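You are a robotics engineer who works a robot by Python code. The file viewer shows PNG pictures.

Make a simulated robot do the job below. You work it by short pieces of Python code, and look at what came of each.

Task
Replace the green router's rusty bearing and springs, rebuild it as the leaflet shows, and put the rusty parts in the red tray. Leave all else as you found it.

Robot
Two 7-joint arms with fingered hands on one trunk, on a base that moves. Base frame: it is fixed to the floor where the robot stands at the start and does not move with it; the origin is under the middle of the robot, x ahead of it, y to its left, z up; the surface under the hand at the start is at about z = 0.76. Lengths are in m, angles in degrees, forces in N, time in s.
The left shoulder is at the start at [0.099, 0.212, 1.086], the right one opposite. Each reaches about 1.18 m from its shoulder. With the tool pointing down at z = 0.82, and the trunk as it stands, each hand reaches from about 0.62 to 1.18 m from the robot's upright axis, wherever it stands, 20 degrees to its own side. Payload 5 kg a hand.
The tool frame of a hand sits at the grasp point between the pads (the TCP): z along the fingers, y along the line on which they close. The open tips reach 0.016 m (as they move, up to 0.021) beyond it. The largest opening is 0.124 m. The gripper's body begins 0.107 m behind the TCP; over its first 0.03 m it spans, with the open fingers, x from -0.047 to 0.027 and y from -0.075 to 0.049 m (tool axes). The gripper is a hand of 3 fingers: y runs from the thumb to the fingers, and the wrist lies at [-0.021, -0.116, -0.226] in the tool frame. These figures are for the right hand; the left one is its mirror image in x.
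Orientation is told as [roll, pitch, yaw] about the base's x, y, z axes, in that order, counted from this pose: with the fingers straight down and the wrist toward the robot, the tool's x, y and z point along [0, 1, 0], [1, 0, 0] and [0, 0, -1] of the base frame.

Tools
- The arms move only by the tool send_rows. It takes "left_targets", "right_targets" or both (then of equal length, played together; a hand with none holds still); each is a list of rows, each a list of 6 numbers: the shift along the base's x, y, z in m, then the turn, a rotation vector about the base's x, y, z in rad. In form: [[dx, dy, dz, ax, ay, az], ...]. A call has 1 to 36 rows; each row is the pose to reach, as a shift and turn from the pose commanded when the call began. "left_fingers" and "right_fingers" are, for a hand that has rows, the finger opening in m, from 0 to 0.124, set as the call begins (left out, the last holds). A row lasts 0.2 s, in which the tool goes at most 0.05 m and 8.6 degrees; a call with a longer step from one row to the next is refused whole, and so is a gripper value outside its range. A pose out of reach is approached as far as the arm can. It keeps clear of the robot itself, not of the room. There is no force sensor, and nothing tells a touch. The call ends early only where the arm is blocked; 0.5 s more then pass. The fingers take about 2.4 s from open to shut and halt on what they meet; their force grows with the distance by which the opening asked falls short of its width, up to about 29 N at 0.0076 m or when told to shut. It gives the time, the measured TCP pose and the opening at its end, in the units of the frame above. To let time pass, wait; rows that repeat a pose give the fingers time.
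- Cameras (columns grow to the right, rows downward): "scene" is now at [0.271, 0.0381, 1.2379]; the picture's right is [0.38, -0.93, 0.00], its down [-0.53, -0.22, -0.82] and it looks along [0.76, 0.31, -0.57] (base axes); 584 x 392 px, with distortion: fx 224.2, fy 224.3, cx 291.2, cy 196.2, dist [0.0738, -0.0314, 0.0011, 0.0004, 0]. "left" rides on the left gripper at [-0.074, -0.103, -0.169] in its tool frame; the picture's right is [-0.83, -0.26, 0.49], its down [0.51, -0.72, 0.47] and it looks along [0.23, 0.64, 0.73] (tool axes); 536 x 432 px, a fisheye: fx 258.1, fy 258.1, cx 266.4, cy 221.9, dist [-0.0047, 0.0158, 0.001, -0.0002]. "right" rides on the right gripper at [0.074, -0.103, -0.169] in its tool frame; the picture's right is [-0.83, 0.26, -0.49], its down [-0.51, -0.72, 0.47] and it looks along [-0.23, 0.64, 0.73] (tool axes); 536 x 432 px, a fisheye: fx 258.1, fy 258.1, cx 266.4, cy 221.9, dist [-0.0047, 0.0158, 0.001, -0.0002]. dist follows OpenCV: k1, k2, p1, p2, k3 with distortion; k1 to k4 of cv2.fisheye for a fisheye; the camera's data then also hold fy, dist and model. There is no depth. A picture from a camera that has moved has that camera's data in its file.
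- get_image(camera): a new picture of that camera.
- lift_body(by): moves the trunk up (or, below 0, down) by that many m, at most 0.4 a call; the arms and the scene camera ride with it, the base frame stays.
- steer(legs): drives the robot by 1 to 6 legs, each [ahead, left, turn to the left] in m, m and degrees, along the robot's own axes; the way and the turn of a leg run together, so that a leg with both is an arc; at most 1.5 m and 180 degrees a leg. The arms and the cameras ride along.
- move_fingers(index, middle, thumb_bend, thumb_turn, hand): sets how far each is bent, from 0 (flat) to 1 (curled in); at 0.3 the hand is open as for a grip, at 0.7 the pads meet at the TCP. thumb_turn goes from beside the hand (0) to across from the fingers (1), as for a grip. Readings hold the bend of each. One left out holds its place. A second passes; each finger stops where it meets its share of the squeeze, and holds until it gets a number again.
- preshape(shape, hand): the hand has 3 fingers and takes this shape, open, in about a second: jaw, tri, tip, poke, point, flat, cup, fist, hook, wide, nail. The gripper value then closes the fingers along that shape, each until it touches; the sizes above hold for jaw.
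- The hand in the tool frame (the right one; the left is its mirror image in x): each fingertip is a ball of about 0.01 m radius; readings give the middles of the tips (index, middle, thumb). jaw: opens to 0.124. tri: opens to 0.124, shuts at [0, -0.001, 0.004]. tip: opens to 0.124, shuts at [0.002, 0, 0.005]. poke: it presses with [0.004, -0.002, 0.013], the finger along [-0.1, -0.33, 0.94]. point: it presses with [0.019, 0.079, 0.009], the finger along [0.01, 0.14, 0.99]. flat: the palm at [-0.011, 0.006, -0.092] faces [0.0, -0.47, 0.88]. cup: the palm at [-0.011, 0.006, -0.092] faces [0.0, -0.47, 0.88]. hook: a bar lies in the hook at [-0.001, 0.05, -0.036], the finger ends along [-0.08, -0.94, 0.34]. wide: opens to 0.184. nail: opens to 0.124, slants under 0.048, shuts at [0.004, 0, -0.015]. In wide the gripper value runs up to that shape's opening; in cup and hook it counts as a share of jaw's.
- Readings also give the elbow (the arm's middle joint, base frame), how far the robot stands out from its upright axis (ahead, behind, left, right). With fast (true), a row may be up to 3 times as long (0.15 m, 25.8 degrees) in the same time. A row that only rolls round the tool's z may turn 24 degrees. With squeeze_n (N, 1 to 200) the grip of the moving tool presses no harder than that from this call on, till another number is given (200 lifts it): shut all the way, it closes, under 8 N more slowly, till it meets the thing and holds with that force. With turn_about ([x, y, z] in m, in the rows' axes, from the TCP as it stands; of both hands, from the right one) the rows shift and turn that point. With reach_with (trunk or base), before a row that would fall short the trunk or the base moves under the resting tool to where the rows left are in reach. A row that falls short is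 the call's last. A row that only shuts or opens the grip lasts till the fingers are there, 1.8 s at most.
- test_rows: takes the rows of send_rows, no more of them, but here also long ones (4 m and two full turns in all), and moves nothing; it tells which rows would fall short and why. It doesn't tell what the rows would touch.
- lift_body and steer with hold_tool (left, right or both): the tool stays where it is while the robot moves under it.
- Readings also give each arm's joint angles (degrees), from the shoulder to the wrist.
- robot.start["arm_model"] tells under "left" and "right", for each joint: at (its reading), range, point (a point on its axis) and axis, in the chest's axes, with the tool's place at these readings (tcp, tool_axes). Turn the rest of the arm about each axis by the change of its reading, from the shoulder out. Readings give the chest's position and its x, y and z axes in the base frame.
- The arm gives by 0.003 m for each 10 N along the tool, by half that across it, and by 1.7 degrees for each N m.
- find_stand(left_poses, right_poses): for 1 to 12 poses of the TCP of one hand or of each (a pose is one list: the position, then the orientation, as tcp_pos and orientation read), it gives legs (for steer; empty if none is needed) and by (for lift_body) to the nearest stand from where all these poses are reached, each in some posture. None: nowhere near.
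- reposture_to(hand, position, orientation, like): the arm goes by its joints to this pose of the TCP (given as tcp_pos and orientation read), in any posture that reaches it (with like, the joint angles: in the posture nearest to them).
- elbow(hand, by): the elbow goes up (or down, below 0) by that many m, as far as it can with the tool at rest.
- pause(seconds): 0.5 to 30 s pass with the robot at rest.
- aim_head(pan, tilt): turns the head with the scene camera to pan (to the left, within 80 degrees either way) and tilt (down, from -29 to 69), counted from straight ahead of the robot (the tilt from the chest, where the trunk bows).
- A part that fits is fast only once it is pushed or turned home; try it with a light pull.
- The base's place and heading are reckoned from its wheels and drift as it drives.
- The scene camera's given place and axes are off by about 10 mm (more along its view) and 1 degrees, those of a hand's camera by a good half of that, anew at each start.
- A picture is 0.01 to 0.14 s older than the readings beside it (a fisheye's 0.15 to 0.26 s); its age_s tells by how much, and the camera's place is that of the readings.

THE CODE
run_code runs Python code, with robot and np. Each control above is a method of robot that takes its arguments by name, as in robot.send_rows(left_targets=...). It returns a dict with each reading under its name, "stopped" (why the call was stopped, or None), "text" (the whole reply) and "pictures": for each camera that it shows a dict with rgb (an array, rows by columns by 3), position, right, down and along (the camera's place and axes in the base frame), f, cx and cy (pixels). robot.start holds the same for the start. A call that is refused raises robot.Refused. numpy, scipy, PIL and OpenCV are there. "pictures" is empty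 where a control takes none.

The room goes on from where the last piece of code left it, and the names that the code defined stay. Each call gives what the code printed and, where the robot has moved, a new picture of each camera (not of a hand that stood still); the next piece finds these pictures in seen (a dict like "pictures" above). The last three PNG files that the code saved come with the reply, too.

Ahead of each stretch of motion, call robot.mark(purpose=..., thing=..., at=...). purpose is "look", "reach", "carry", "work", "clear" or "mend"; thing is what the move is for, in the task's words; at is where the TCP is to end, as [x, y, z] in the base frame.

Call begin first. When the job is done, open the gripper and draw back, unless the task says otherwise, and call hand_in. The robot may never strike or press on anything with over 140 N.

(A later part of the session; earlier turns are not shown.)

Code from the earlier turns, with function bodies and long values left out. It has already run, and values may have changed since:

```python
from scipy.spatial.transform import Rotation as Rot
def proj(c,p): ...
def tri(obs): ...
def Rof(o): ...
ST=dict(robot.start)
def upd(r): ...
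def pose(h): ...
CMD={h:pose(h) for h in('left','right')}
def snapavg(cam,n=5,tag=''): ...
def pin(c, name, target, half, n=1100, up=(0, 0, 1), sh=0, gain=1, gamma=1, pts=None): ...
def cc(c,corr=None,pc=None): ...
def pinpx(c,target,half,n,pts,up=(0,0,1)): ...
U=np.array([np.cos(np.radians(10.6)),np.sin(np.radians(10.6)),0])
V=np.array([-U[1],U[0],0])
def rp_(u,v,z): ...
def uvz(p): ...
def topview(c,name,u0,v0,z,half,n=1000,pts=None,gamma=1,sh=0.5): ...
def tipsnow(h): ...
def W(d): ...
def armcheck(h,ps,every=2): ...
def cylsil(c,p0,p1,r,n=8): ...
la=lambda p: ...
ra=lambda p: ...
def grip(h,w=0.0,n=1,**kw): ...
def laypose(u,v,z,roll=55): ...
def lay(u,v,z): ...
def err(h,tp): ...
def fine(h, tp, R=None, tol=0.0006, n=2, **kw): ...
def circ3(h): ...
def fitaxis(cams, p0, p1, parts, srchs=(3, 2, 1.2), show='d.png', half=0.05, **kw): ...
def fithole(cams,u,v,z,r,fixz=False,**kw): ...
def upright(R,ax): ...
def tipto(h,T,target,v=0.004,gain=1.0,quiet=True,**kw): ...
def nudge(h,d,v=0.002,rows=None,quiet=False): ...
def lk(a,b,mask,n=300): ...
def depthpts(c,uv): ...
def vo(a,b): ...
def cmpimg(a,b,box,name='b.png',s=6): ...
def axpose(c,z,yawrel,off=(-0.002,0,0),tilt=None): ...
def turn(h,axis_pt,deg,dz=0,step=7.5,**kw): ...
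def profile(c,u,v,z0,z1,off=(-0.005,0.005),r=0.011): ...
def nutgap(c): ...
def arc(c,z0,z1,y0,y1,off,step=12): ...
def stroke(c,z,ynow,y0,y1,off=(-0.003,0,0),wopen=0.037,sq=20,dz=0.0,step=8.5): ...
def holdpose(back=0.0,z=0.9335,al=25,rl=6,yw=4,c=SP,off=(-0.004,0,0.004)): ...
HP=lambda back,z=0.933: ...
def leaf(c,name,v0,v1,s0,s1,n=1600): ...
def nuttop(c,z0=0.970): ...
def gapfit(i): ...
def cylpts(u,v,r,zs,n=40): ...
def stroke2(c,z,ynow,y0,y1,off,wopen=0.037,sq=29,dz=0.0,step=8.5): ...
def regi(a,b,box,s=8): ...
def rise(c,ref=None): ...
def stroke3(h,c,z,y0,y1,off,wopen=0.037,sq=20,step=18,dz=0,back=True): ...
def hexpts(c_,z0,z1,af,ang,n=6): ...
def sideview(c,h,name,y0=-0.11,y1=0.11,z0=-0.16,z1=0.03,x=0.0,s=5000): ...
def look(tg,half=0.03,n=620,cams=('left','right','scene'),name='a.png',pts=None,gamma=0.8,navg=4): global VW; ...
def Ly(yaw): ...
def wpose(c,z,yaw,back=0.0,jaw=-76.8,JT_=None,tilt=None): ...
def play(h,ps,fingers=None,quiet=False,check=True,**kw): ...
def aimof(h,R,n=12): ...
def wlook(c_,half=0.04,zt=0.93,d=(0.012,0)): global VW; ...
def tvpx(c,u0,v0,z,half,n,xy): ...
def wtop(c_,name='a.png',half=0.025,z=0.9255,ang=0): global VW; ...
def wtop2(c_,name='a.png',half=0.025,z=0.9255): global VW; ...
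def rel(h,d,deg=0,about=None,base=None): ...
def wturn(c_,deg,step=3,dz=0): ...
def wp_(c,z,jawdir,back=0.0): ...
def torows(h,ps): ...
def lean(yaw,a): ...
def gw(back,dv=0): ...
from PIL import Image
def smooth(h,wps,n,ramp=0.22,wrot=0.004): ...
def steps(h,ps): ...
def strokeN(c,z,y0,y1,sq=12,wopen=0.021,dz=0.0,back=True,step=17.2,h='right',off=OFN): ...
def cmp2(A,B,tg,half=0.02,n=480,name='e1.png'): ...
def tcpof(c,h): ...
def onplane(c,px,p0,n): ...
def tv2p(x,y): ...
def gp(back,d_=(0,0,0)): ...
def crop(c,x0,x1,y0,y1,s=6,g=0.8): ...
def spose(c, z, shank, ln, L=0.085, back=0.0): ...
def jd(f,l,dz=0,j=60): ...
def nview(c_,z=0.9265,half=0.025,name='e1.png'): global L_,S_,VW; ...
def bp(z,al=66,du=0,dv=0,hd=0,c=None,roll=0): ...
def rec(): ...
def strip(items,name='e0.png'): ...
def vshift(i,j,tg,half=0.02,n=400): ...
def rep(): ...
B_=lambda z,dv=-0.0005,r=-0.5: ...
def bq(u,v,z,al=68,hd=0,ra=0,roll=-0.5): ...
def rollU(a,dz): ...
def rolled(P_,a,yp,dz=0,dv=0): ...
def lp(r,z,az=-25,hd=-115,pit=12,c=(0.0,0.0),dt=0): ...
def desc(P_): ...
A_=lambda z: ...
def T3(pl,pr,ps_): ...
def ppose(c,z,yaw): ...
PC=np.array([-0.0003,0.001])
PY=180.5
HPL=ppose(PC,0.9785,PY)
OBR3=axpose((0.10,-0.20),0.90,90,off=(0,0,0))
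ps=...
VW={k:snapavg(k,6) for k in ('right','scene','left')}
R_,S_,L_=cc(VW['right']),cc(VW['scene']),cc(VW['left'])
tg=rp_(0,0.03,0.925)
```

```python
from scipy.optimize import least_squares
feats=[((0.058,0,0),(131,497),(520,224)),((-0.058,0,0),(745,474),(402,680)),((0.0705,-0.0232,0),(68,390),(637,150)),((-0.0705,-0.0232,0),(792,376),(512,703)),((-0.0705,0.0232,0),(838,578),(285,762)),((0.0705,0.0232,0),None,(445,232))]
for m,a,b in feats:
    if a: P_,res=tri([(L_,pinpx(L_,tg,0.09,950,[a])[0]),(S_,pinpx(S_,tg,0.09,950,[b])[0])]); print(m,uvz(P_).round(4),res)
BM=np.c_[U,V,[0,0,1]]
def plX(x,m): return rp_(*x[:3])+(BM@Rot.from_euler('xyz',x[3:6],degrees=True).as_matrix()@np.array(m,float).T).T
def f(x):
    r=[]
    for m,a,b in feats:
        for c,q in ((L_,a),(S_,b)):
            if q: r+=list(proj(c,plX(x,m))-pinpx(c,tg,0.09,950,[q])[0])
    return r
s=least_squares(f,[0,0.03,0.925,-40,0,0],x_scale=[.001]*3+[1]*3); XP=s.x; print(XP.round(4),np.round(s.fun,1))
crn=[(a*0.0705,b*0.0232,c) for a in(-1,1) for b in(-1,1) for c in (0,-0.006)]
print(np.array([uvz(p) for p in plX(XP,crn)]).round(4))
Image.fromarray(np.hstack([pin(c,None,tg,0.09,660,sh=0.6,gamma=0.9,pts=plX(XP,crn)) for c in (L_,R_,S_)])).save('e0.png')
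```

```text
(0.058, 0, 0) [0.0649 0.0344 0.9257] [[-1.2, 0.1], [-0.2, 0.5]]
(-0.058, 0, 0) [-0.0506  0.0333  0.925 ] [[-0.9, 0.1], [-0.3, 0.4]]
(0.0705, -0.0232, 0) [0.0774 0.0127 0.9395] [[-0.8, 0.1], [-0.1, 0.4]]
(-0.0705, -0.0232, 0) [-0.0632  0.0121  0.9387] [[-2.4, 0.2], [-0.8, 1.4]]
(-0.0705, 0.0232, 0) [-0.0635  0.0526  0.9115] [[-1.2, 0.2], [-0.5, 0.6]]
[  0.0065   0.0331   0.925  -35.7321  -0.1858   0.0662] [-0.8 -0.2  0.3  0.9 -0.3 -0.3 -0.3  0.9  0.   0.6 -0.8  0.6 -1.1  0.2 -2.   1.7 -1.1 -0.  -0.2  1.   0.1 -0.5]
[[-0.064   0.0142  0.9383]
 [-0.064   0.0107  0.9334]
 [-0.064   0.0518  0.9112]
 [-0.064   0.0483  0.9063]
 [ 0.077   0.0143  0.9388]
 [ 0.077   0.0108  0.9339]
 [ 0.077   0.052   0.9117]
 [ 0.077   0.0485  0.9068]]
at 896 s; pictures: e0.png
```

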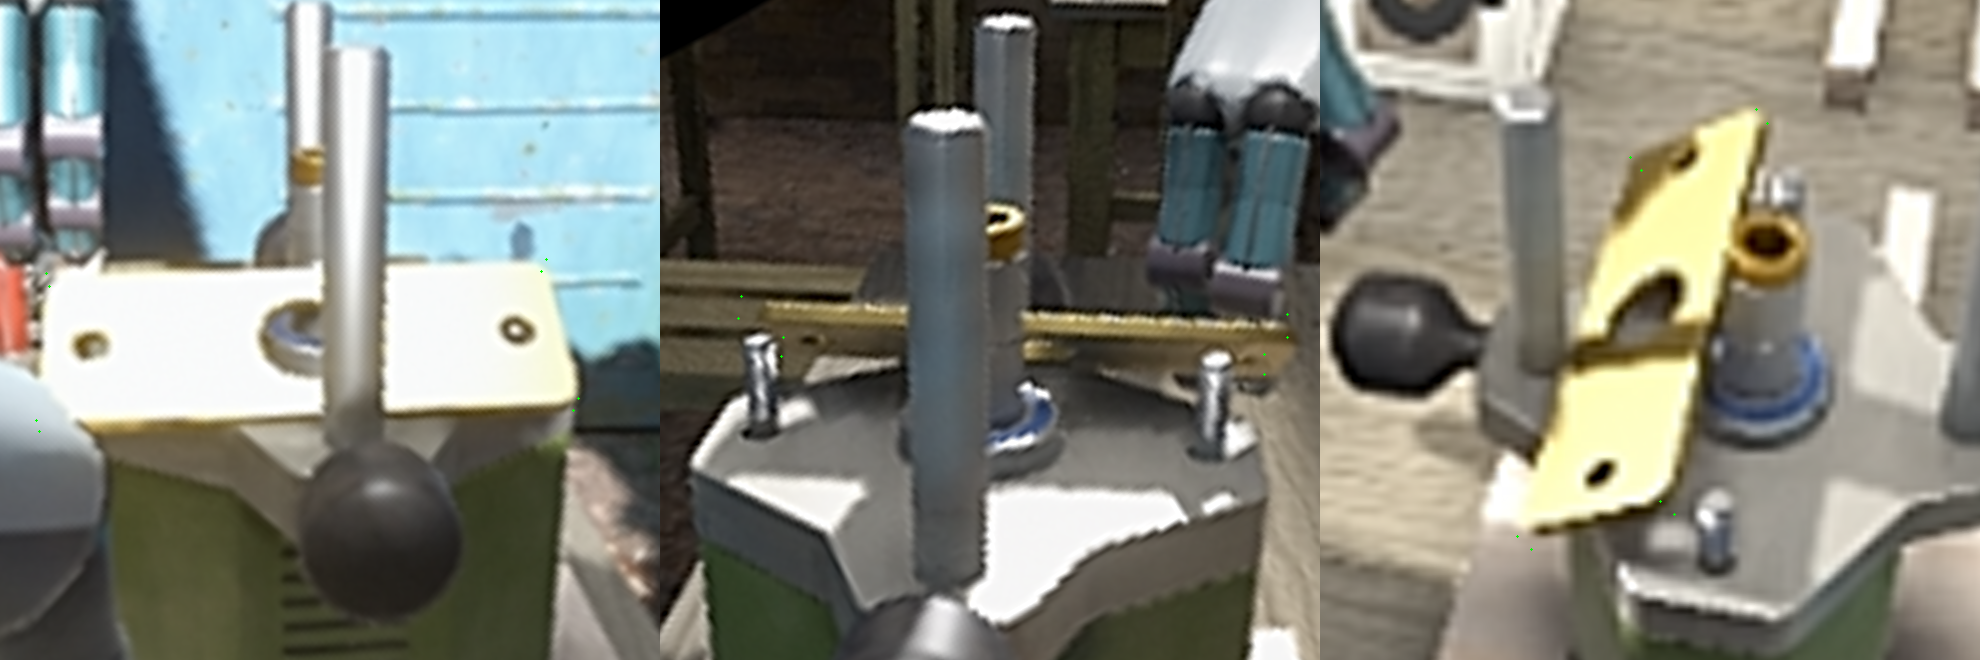

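```python
TLL=Rot.from_euler('x',-1.2,degrees=True).as_matrix()
OFWL=np.array([0.003+0.002,0,-0.0015])   # plate mid-plane centre in the tool frame
def lpl(c,tilt,yaw=-180,back=0.0,extra=4.0):
    R=Rot.from_rotvec(np.radians(-(tilt+extra))*U).as_matrix()@Rof([0,0,10.6+yaw])@TLL
    return rp_(*c)-R@OFWL-back*R[:,2],R
PM=(0.008,0.0313,0.9226)
P1=lpl(PM,35.7,back=0.115); P2=lpl(PM,35.7,back=0.014); P3=lpl(PM,35.7)
ps=smooth('left',[(rp_(0.08,0.205,0.93),Rot.from_rotvec(np.radians(-10)*U).as_matrix()@Rof([0,0,10.6-125])),(rp_(0.04,0.16,1.0),Rot.from_rotvec(np.radians(-28)*U).as_matrix()@Rof([0,0,10.6-160])),P1],16,ramp=0.18)
print(steps('left',ps),desc(P1),desc(P3))
END=[P3,lpl((0.008,0.0313,0.975),38),lpl((0.0,0.01,0.995),10),lpl((0,0.001,0.98),0),lpl((0,0.001,0.917),0)]
print(robot.test_rows(left_targets=torows('left',ps+END))['text']); armcheck('left',ps[-1:]+END,1)
```

```text
(np.float64(0.02), np.float64(6.2)) (array([0.0104, 0.1076, 1.0067]), array([  39.7,   -0.9, -170.2]), 'yaw_rel -180.8') (array([0.008 , 0.0342, 0.9183]), array([  39.7,   -0.9, -170.2]), 'yaw_rel -180.8')
every row is in reach
left fingertips at the last pose, as now bent (base frame): [[0.524, 0.152, 0.91], [0.528, 0.128, 0.911], [0.586, 0.151, 0.91]]
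[ 110.   69.  -73.  110.  141.  -95. -138.] 0.0 elb [-0.18  0.55  1.14] wr [0.13 0.23 1.19] tcp [0.01 0.11 1.01]
[ 104.   63.  -77.  111.  134.  -85. -139.] 0.0 elb [-0.14  0.51  1.1 ] wr [0.13 0.16 1.1 ] tcp [0.01 0.03 0.92]
[ 107.   63.  -74.  111.  138.  -87. -137.] 0.0 elb [-0.14  0.52  1.12] wr [0.13 0.17 1.15] tcp [0.01 0.03 0.97]
[ 119.   52.  -81.  111.  131.  -98. -110.] 0.0 elb [-0.07  0.45  1.16] wr [0.12 0.05 1.21] tcp [-0.    0.01  0.99]
[ 121.   47.  -85.  109.  129. -101. -103.] 0.0 elb [-0.04  0.41  1.17] wr [0.12 0.   1.2 ] tcp [-0.    0.01  0.98]
[ 117.   47.  -87.  109.  124.  -98. -106.] 0.0 elb [-0.05  0.41  1.14] wr [0.12 0.   1.14] tcp [-0.    0.01  0.92]
at 896 s; pictures: scene
```

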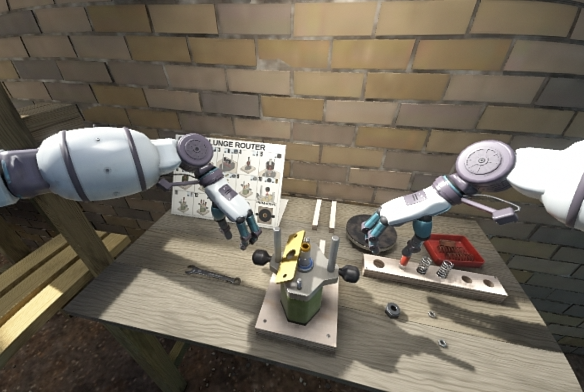

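```python
robot.mark(purpose='mend',thing='plate',at=list(P2[0]))
play('left',ps,fingers=0.11)
r=upd(robot.preshape(shape='wide',hand='left'))
play('left',smooth('left',[P2],8),fingers=0.162); print(ST['left_fingertips'])
VW=look(rp_(0.005,0.04,0.96),half=0.11,n=660,name='e0.png')
Image.fromarray(np.hstack([pin(cc(VW[k]),None,rp_(0.002,0.06,1.004),0.045,660,sh=0.6,gamma=0.7) for k in ('left','right','scene')])).save('e1.png')
```

```text
left [0.5464, 0.2488, 1.0061] [39.9, -0.9, -170.1] w 0.1116 q [110.2, 69.5, -73.3, 109.9, 141.3, -94.6, -138.4] elb [0.2826, 0.648, 1.1424] t 899.8  
left [0.5568, 0.1831, 0.9296] [39.9, -0.9, -170.1] w 0.1628 q [106.2, 63.7, -77.0, 110.9, 135.7, -85.9, -138.8] elb [0.3227, 0.6264, 1.1092] t 902.9  
[[-0.0082, 0.0899, -0.009], [0.0164, 0.0914, -0.0083], [0.0001, -0.0916, -0.0093]]
at 903 s; pictures: scene, left, e0.png, e1.png
```

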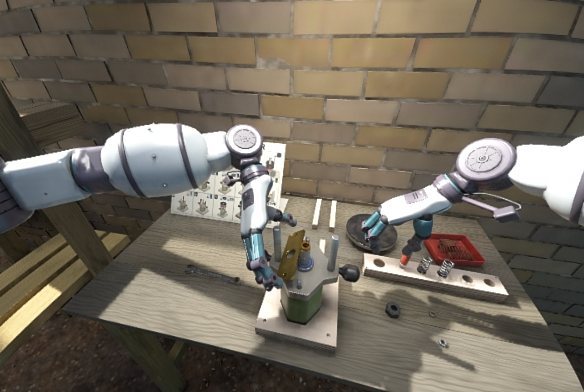

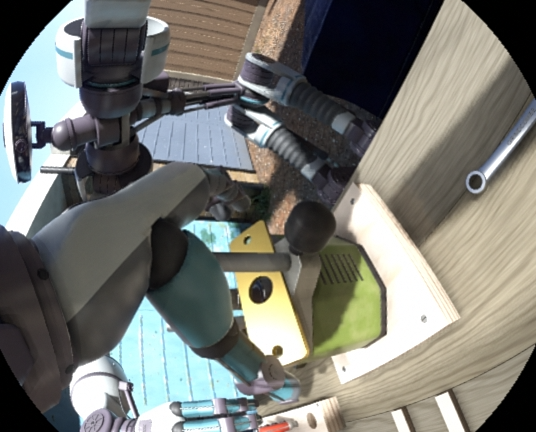

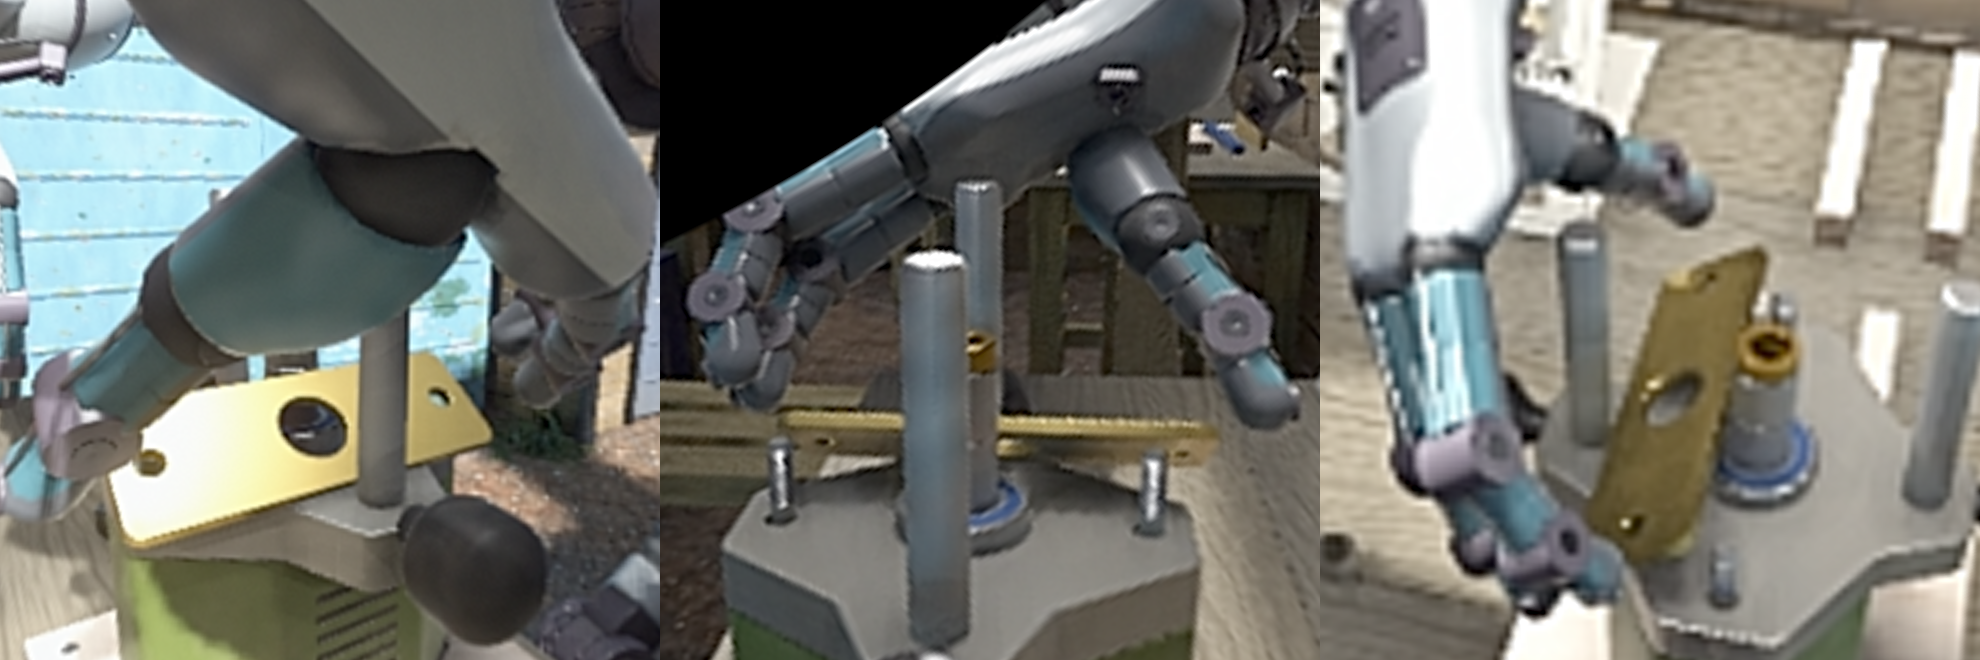

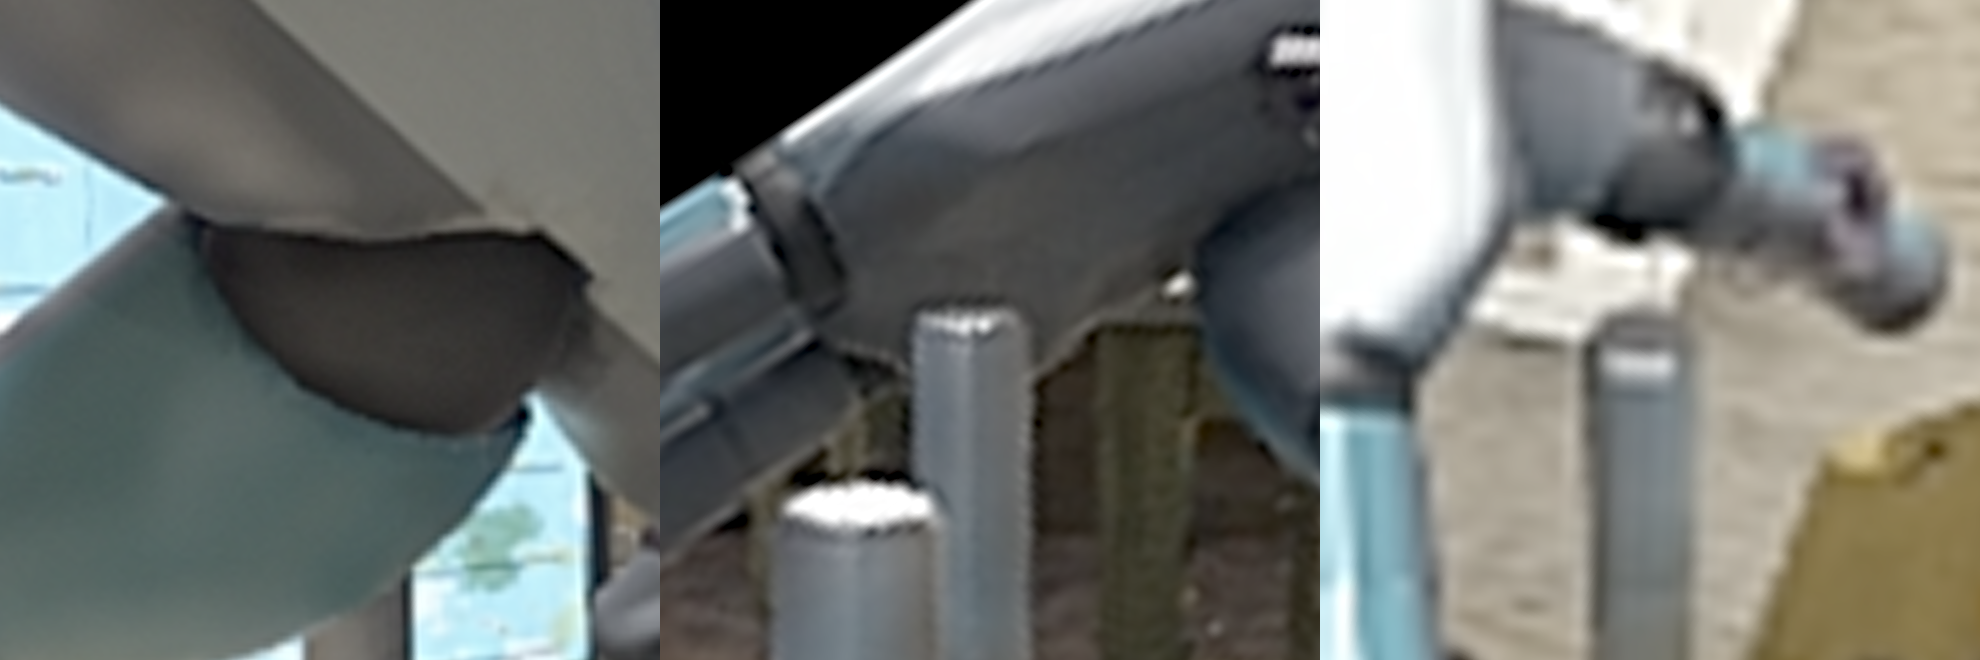

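```python
L2_=cc(VW['left']); tg2=rp_(0.008,0.033,0.925)
Image.fromarray(pin(L2_,None,tg2,0.11,1300,sh=0.6,gamma=1.3,pts=plX(XP,crn+[(0.058,0,0),(-0.058,0,0),(0,0,0)]))).save('e0.png')
```

```text
at 903 s; pictures: e0.png
```

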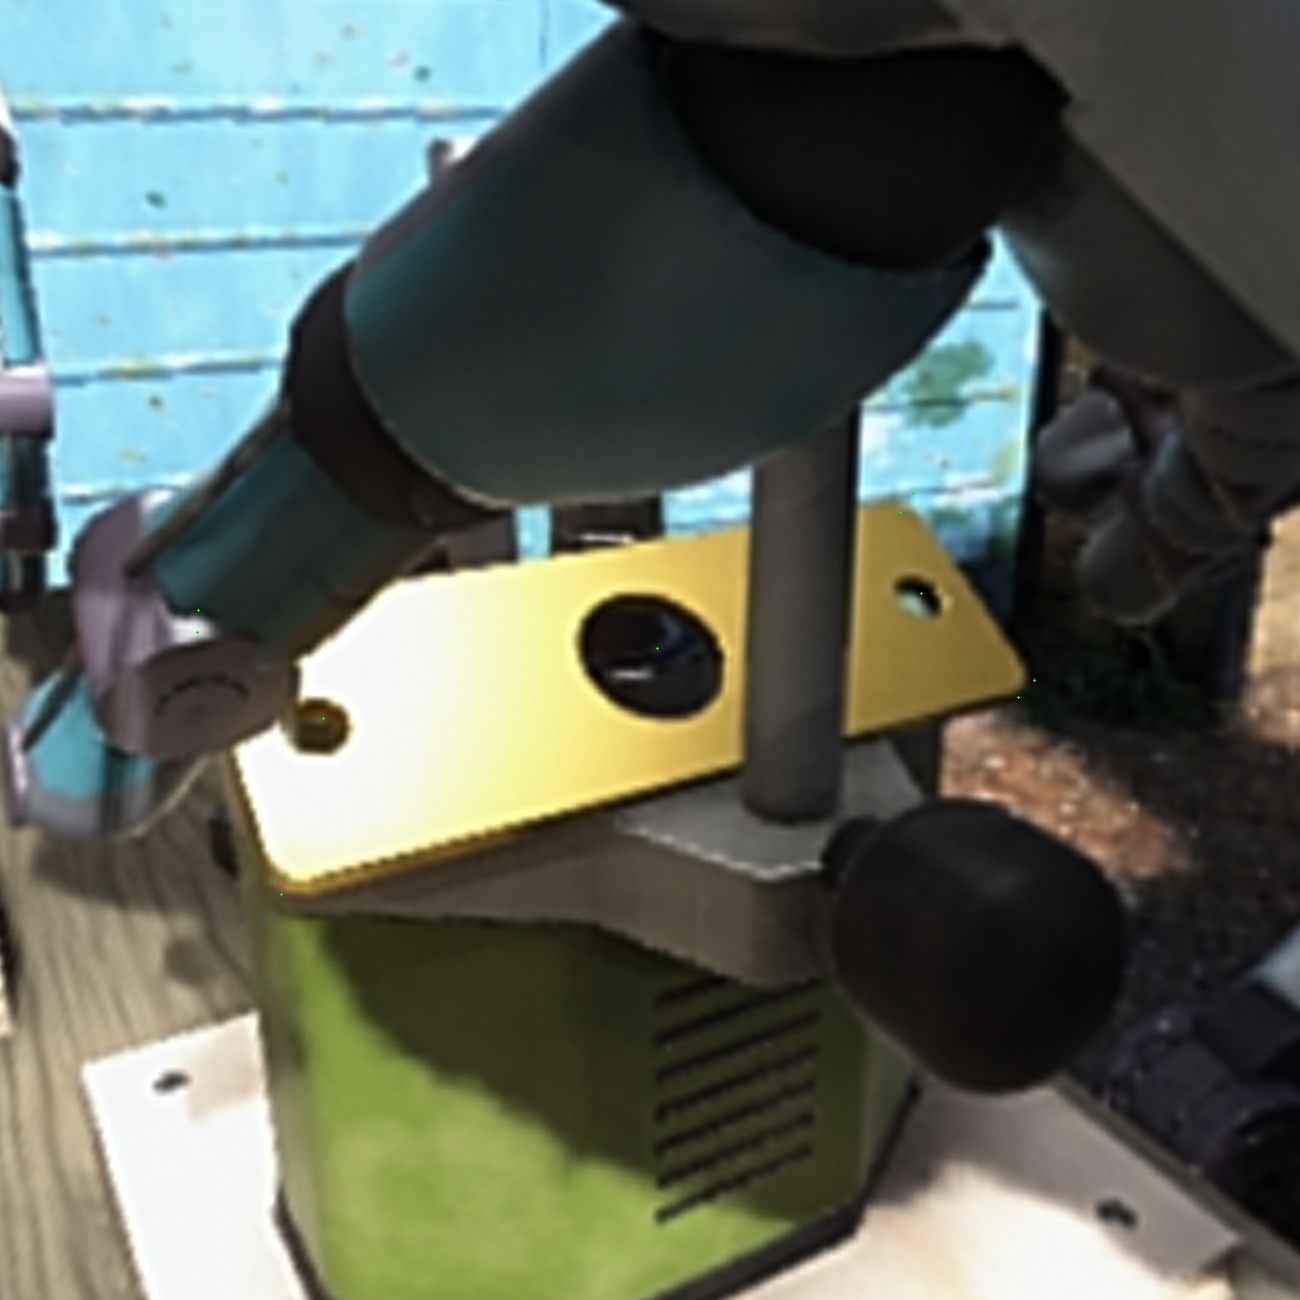

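```python
PM=(0.0075,0.0313,0.9221); P3=lpl(PM,35.7,extra=3.0)
robot.mark(purpose='mend',thing='plate',at=list(P3[0]))
play('left',smooth('left',[P3],4),fingers=0.156); print(ST['left_fingertips'],((pose('left')[0]-CMD['left'][0])*1000).round(1))
grip('left',0.0,squeeze_n=13,n=3)
VW=look(rp_(0.0075,0.031,0.925),half=0.11,n=660,name='e0.png',pts=tipsnow('left'))
print([uvz(t) for t in tipsnow('left')])
Image.fromarray(np.hstack([pin(cc(VW['left']),None,rp_(-0.065,0.031,0.923),0.04,660,sh=0.6,gamma=0.7),pin(cc(VW['right']),None,rp_(0.08,0.031,0.923),0.04,660,sh=0.6,gamma=0.7),pin(cc(VW['right']),None,rp_(-0.065,0.031,0.923),0.04,660,sh=0.6,gamma=0.7)])).save('e1.png')
```

```text
left [0.556, 0.1748, 0.9168] [38.9, -1.2, -170.2] w 0.1576 q [106.0, 62.5, -78.5, 110.7, 134.6, -84.9, -138.3] elb [0.3294, 0.6194, 1.1086] t 904.2  
[[-0.0074, 0.0867, -0.0067], [0.0164, 0.0881, -0.0066], [0.0009, -0.0864, -0.0076]] [-2.  -0.8 -1. ]
left [0.5578, 0.1759, 0.9176] [38.9, -1.2, -170.2] w 0.1352 q [106.0, 62.5, -78.4, 110.7, 134.6, -84.9, -138.3] elb [0.3294, 0.6194, 1.1086] t 905.9  
[[-0.0079, 0.0756, 0.0022], [0.0161, 0.0751, 0.0035], [-0.0011, -0.0819, -0.0032]] give [-0.2  0.3 -0.2]
[array([-0.0684,  0.0405,  0.9125]), array([-0.0678,  0.021 ,  0.9266]), array([0.0892, 0.0364, 0.9177])]
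at 906 s; pictures: scene, left, e0.png, e1.png
```

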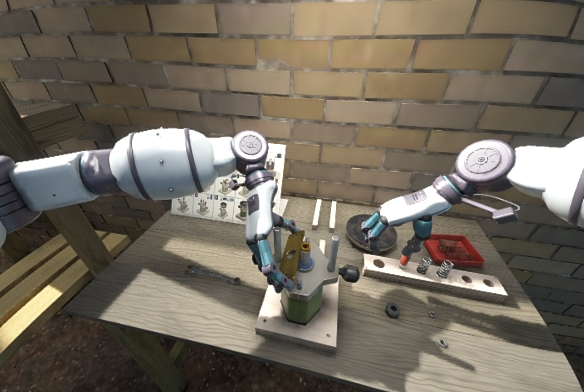

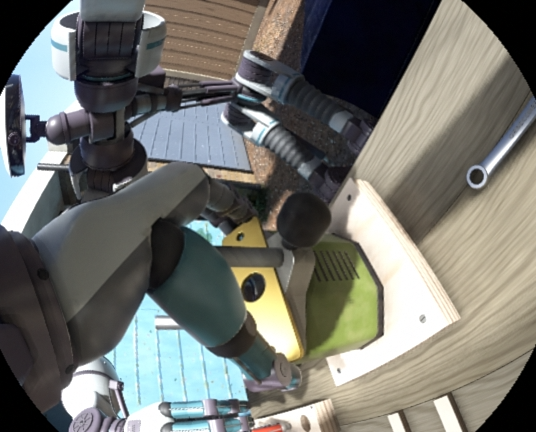

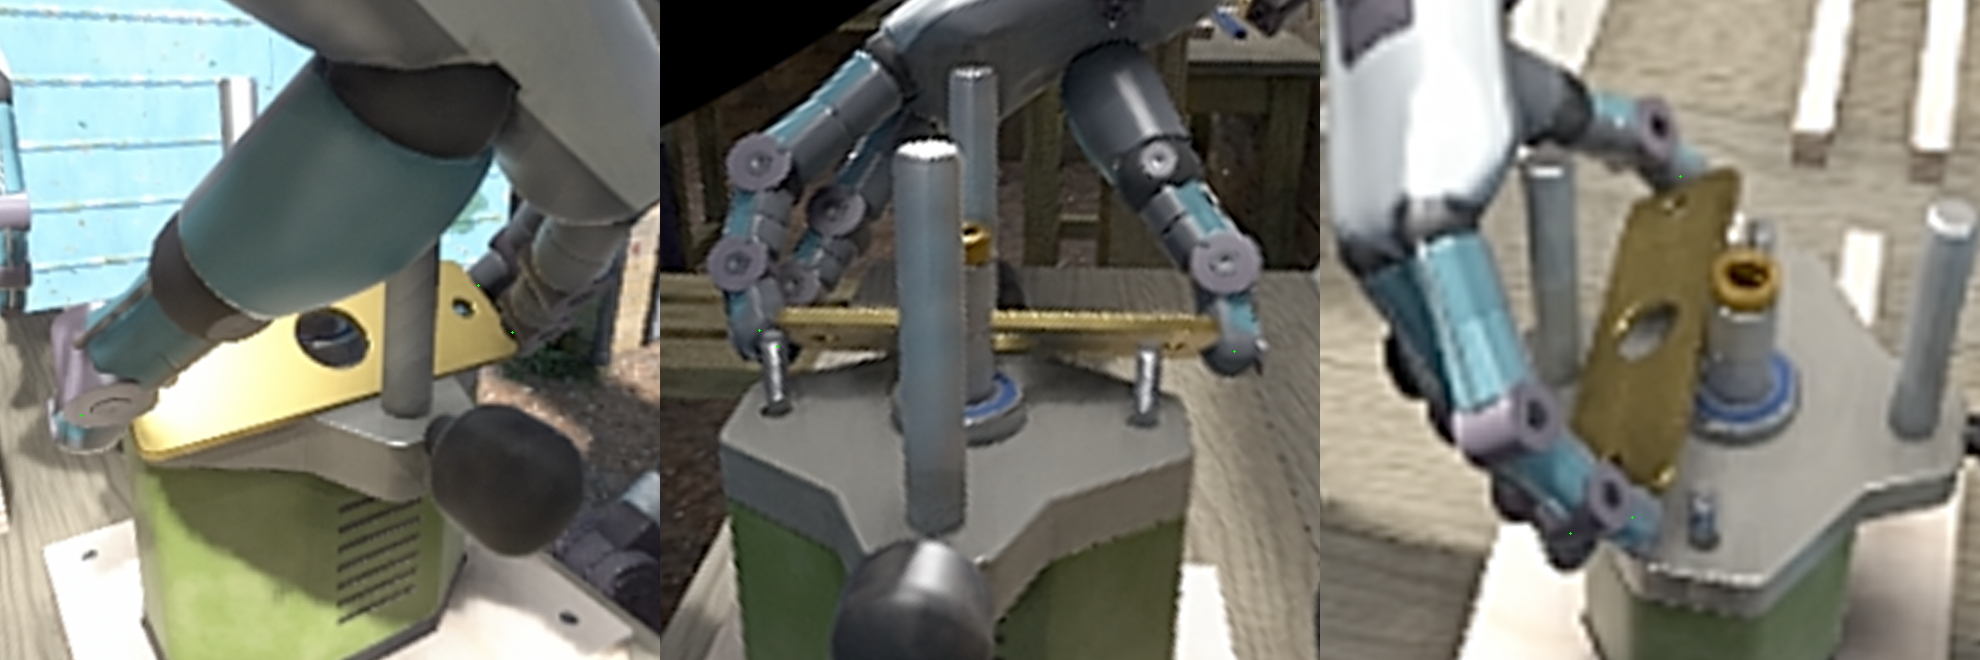

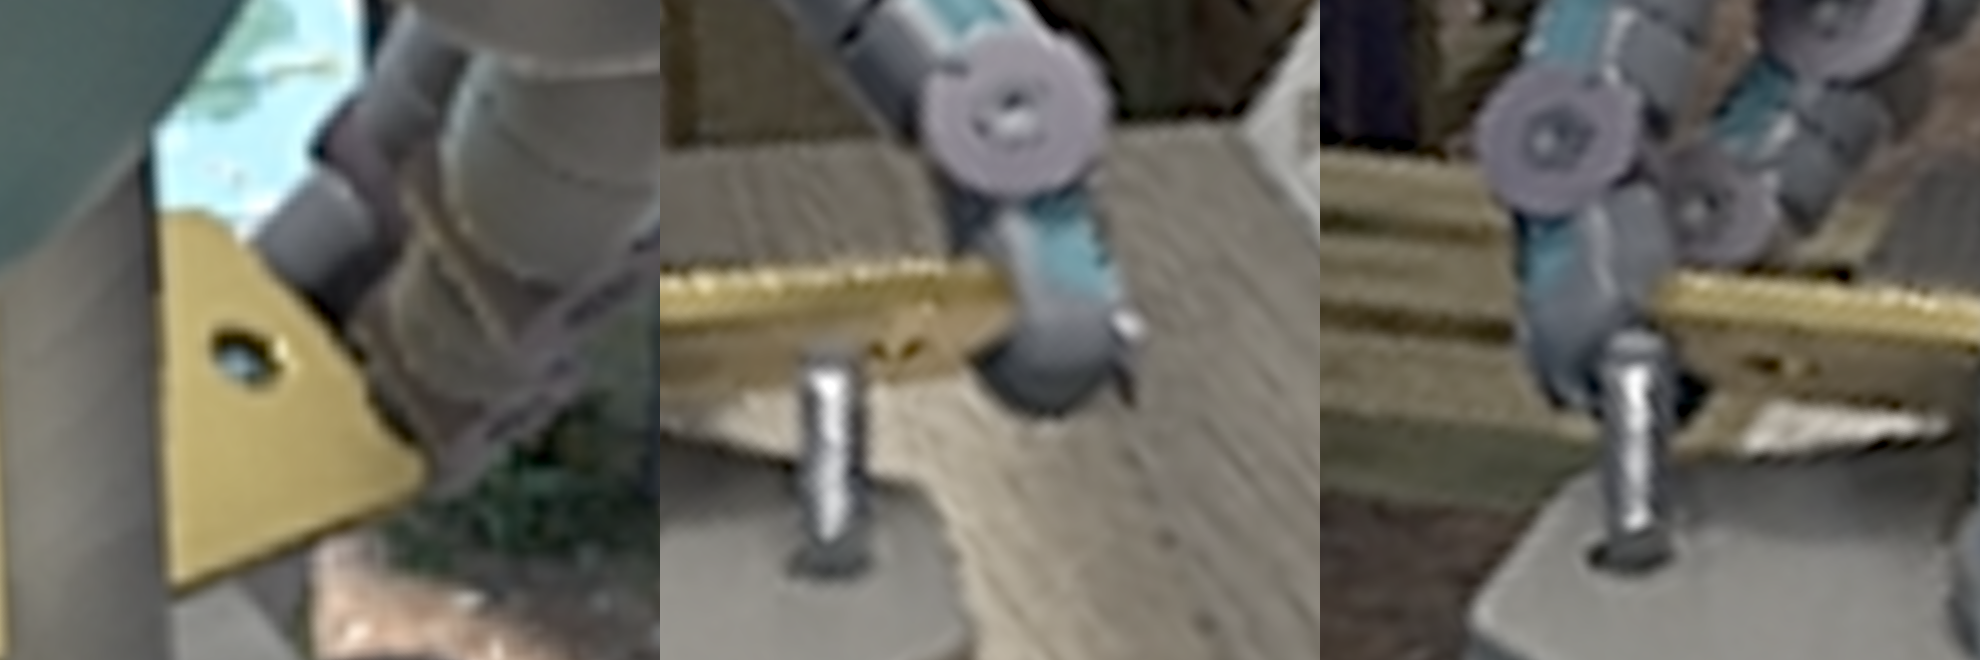

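```python
Rpl=lambda tilt,yaw=0,pit=0: BM@Rot.from_euler('xyz',[-tilt,pit,yaw],degrees=True).as_matrix()
p0,R0=CMD['left']; Pc=rp_(0.0106,0.0313,0.9221); RELp=R0.T@(Pc-p0); RELR=R0.T@Rpl(35.7)
def plp(u,v,z,tilt=0,yaw=0.5,pit=0):
    R=Rpl(tilt,yaw,pit)@RELR.T; return rp_(u,v,z)-R@RELp,R
HPL=plp(-0.0003,0.001,0.9755)
robot.mark(purpose='carry',thing='plate',at=list(HPL[0]))
ps=smooth('left',[plp(0.0106,0.0313,0.94,38,0),plp(0.0105,0.031,0.966,37,0),plp(0.006,0.022,0.984,25),plp(0.001,0.007,0.987,8),HPL],13,ramp=0.25,wrot=0.002)
print(steps('left',ps))
play('left',ps); print(ST['left_fingertips'])
VW={k:snapavg(k,2) for k in ('right','scene','left')}
R_,S_,L_=cc(VW['right']),cc(VW['scene']),cc(VW['left'])
Image.fromarray(np.hstack([pin(c,None,rp_(*PC,0.96),0.09,660,sh=0.6,gamma=0.8) for c in (L_,R_,S_)])).save('e0.png')
Image.fromarray(np.hstack([topview(c,None,*PC,0.9785,0.08,950,gamma=0.9,sh=0.6) for c in (L_,S_)])).save('e1.png')
print(uvz(pose('left')[0]))
```

```text
(np.float64(0.012), np.float64(5.7))
left [0.5512, 0.1456, 0.9731] [3.2, -0.9, -169.0] w 0.1362 q [121.5, 46.8, -85.7, 109.7, 128.9, -100.3, -102.2] elb [0.4364, 0.5376, 1.1672] t 909.1  
[[-0.0088, 0.0727, 0.0032], [0.0141, 0.0731, 0.0038], [0.002, -0.0815, -0.004]]
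[-0.0048  0.0061  0.9731]
at 909 s; pictures: scene, left, e0.png, e1.png
```

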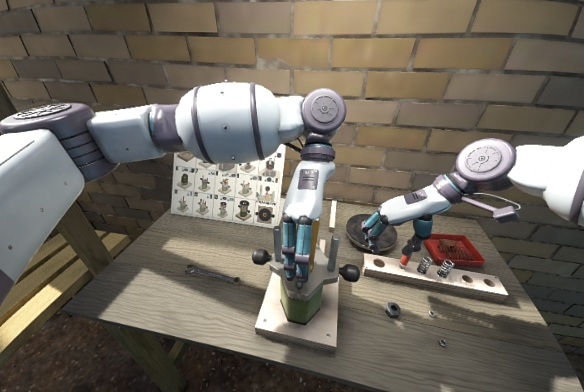

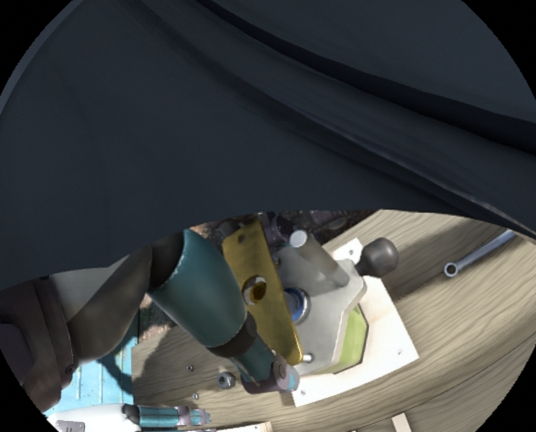

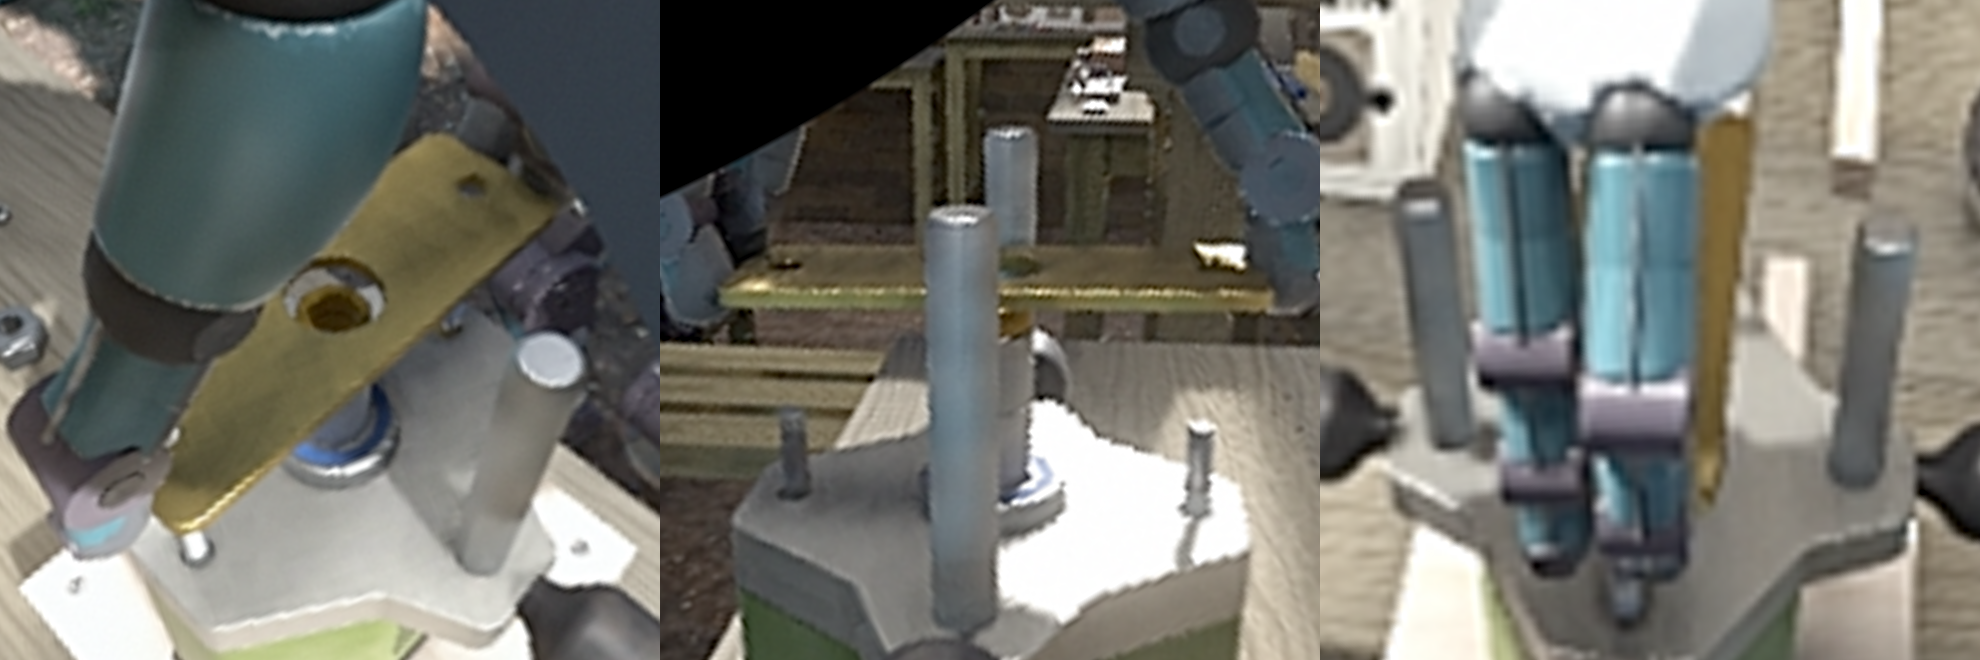

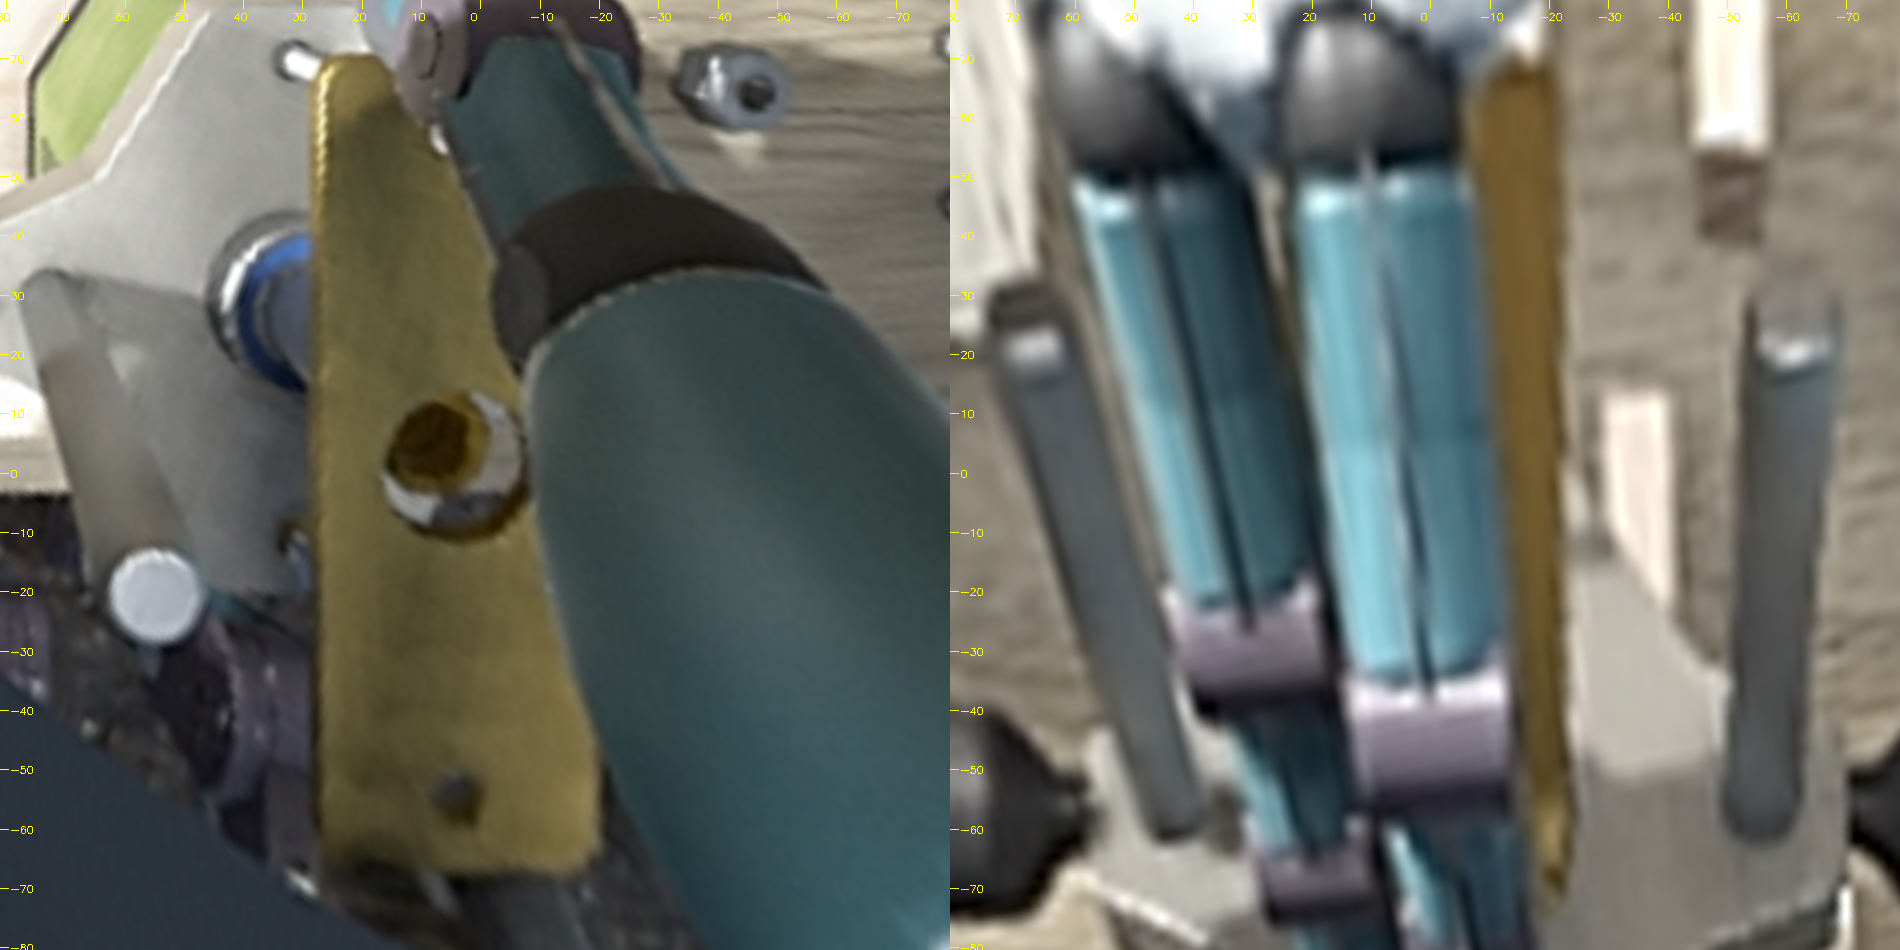

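```python
robot.mark(purpose='carry',thing='plate',at=list(plp(-0.0007,0.001,0.9385)[0]))
play('left',smooth('left',[plp(-0.0007,0.001,0.9385)],6,ramp=0.35),check=False); print(ST['left_fingertips'])
VW={k:snapavg(k,2) for k in ('right','scene','left')}
R_,S_,L_=cc(VW['right']),cc(VW['scene']),cc(VW['left'])
Image.fromarray(np.hstack([pin(c,None,rp_(*PC,0.93),0.09,950,sh=0.6,gamma=0.8) for c in (L_,R_)])).save('e0.png')
Image.fromarray(np.hstack([topview(c,None,*PC,0.9385,0.08,950,gamma=0.9,sh=0.6) for c in (L_,S_)])).save('e1.png')
print(uvz(pose('left')[0]))
```

```text
left [0.552, 0.1449, 0.9372] [3.1, -1.1, -168.8] w 0.1359 q [118.0, 46.7, -86.7, 109.6, 125.5, -98.6, -103.7] elb [0.4374, 0.5328, 1.1519] t 910.7  
[[-0.0084, 0.0734, 0.0027], [0.0162, 0.0736, 0.0037], [-0.0001, -0.0838, -0.0043]]
[-0.0041  0.0052  0.9372]
at 911 s; pictures: scene, left, e0.png, e1.png
```

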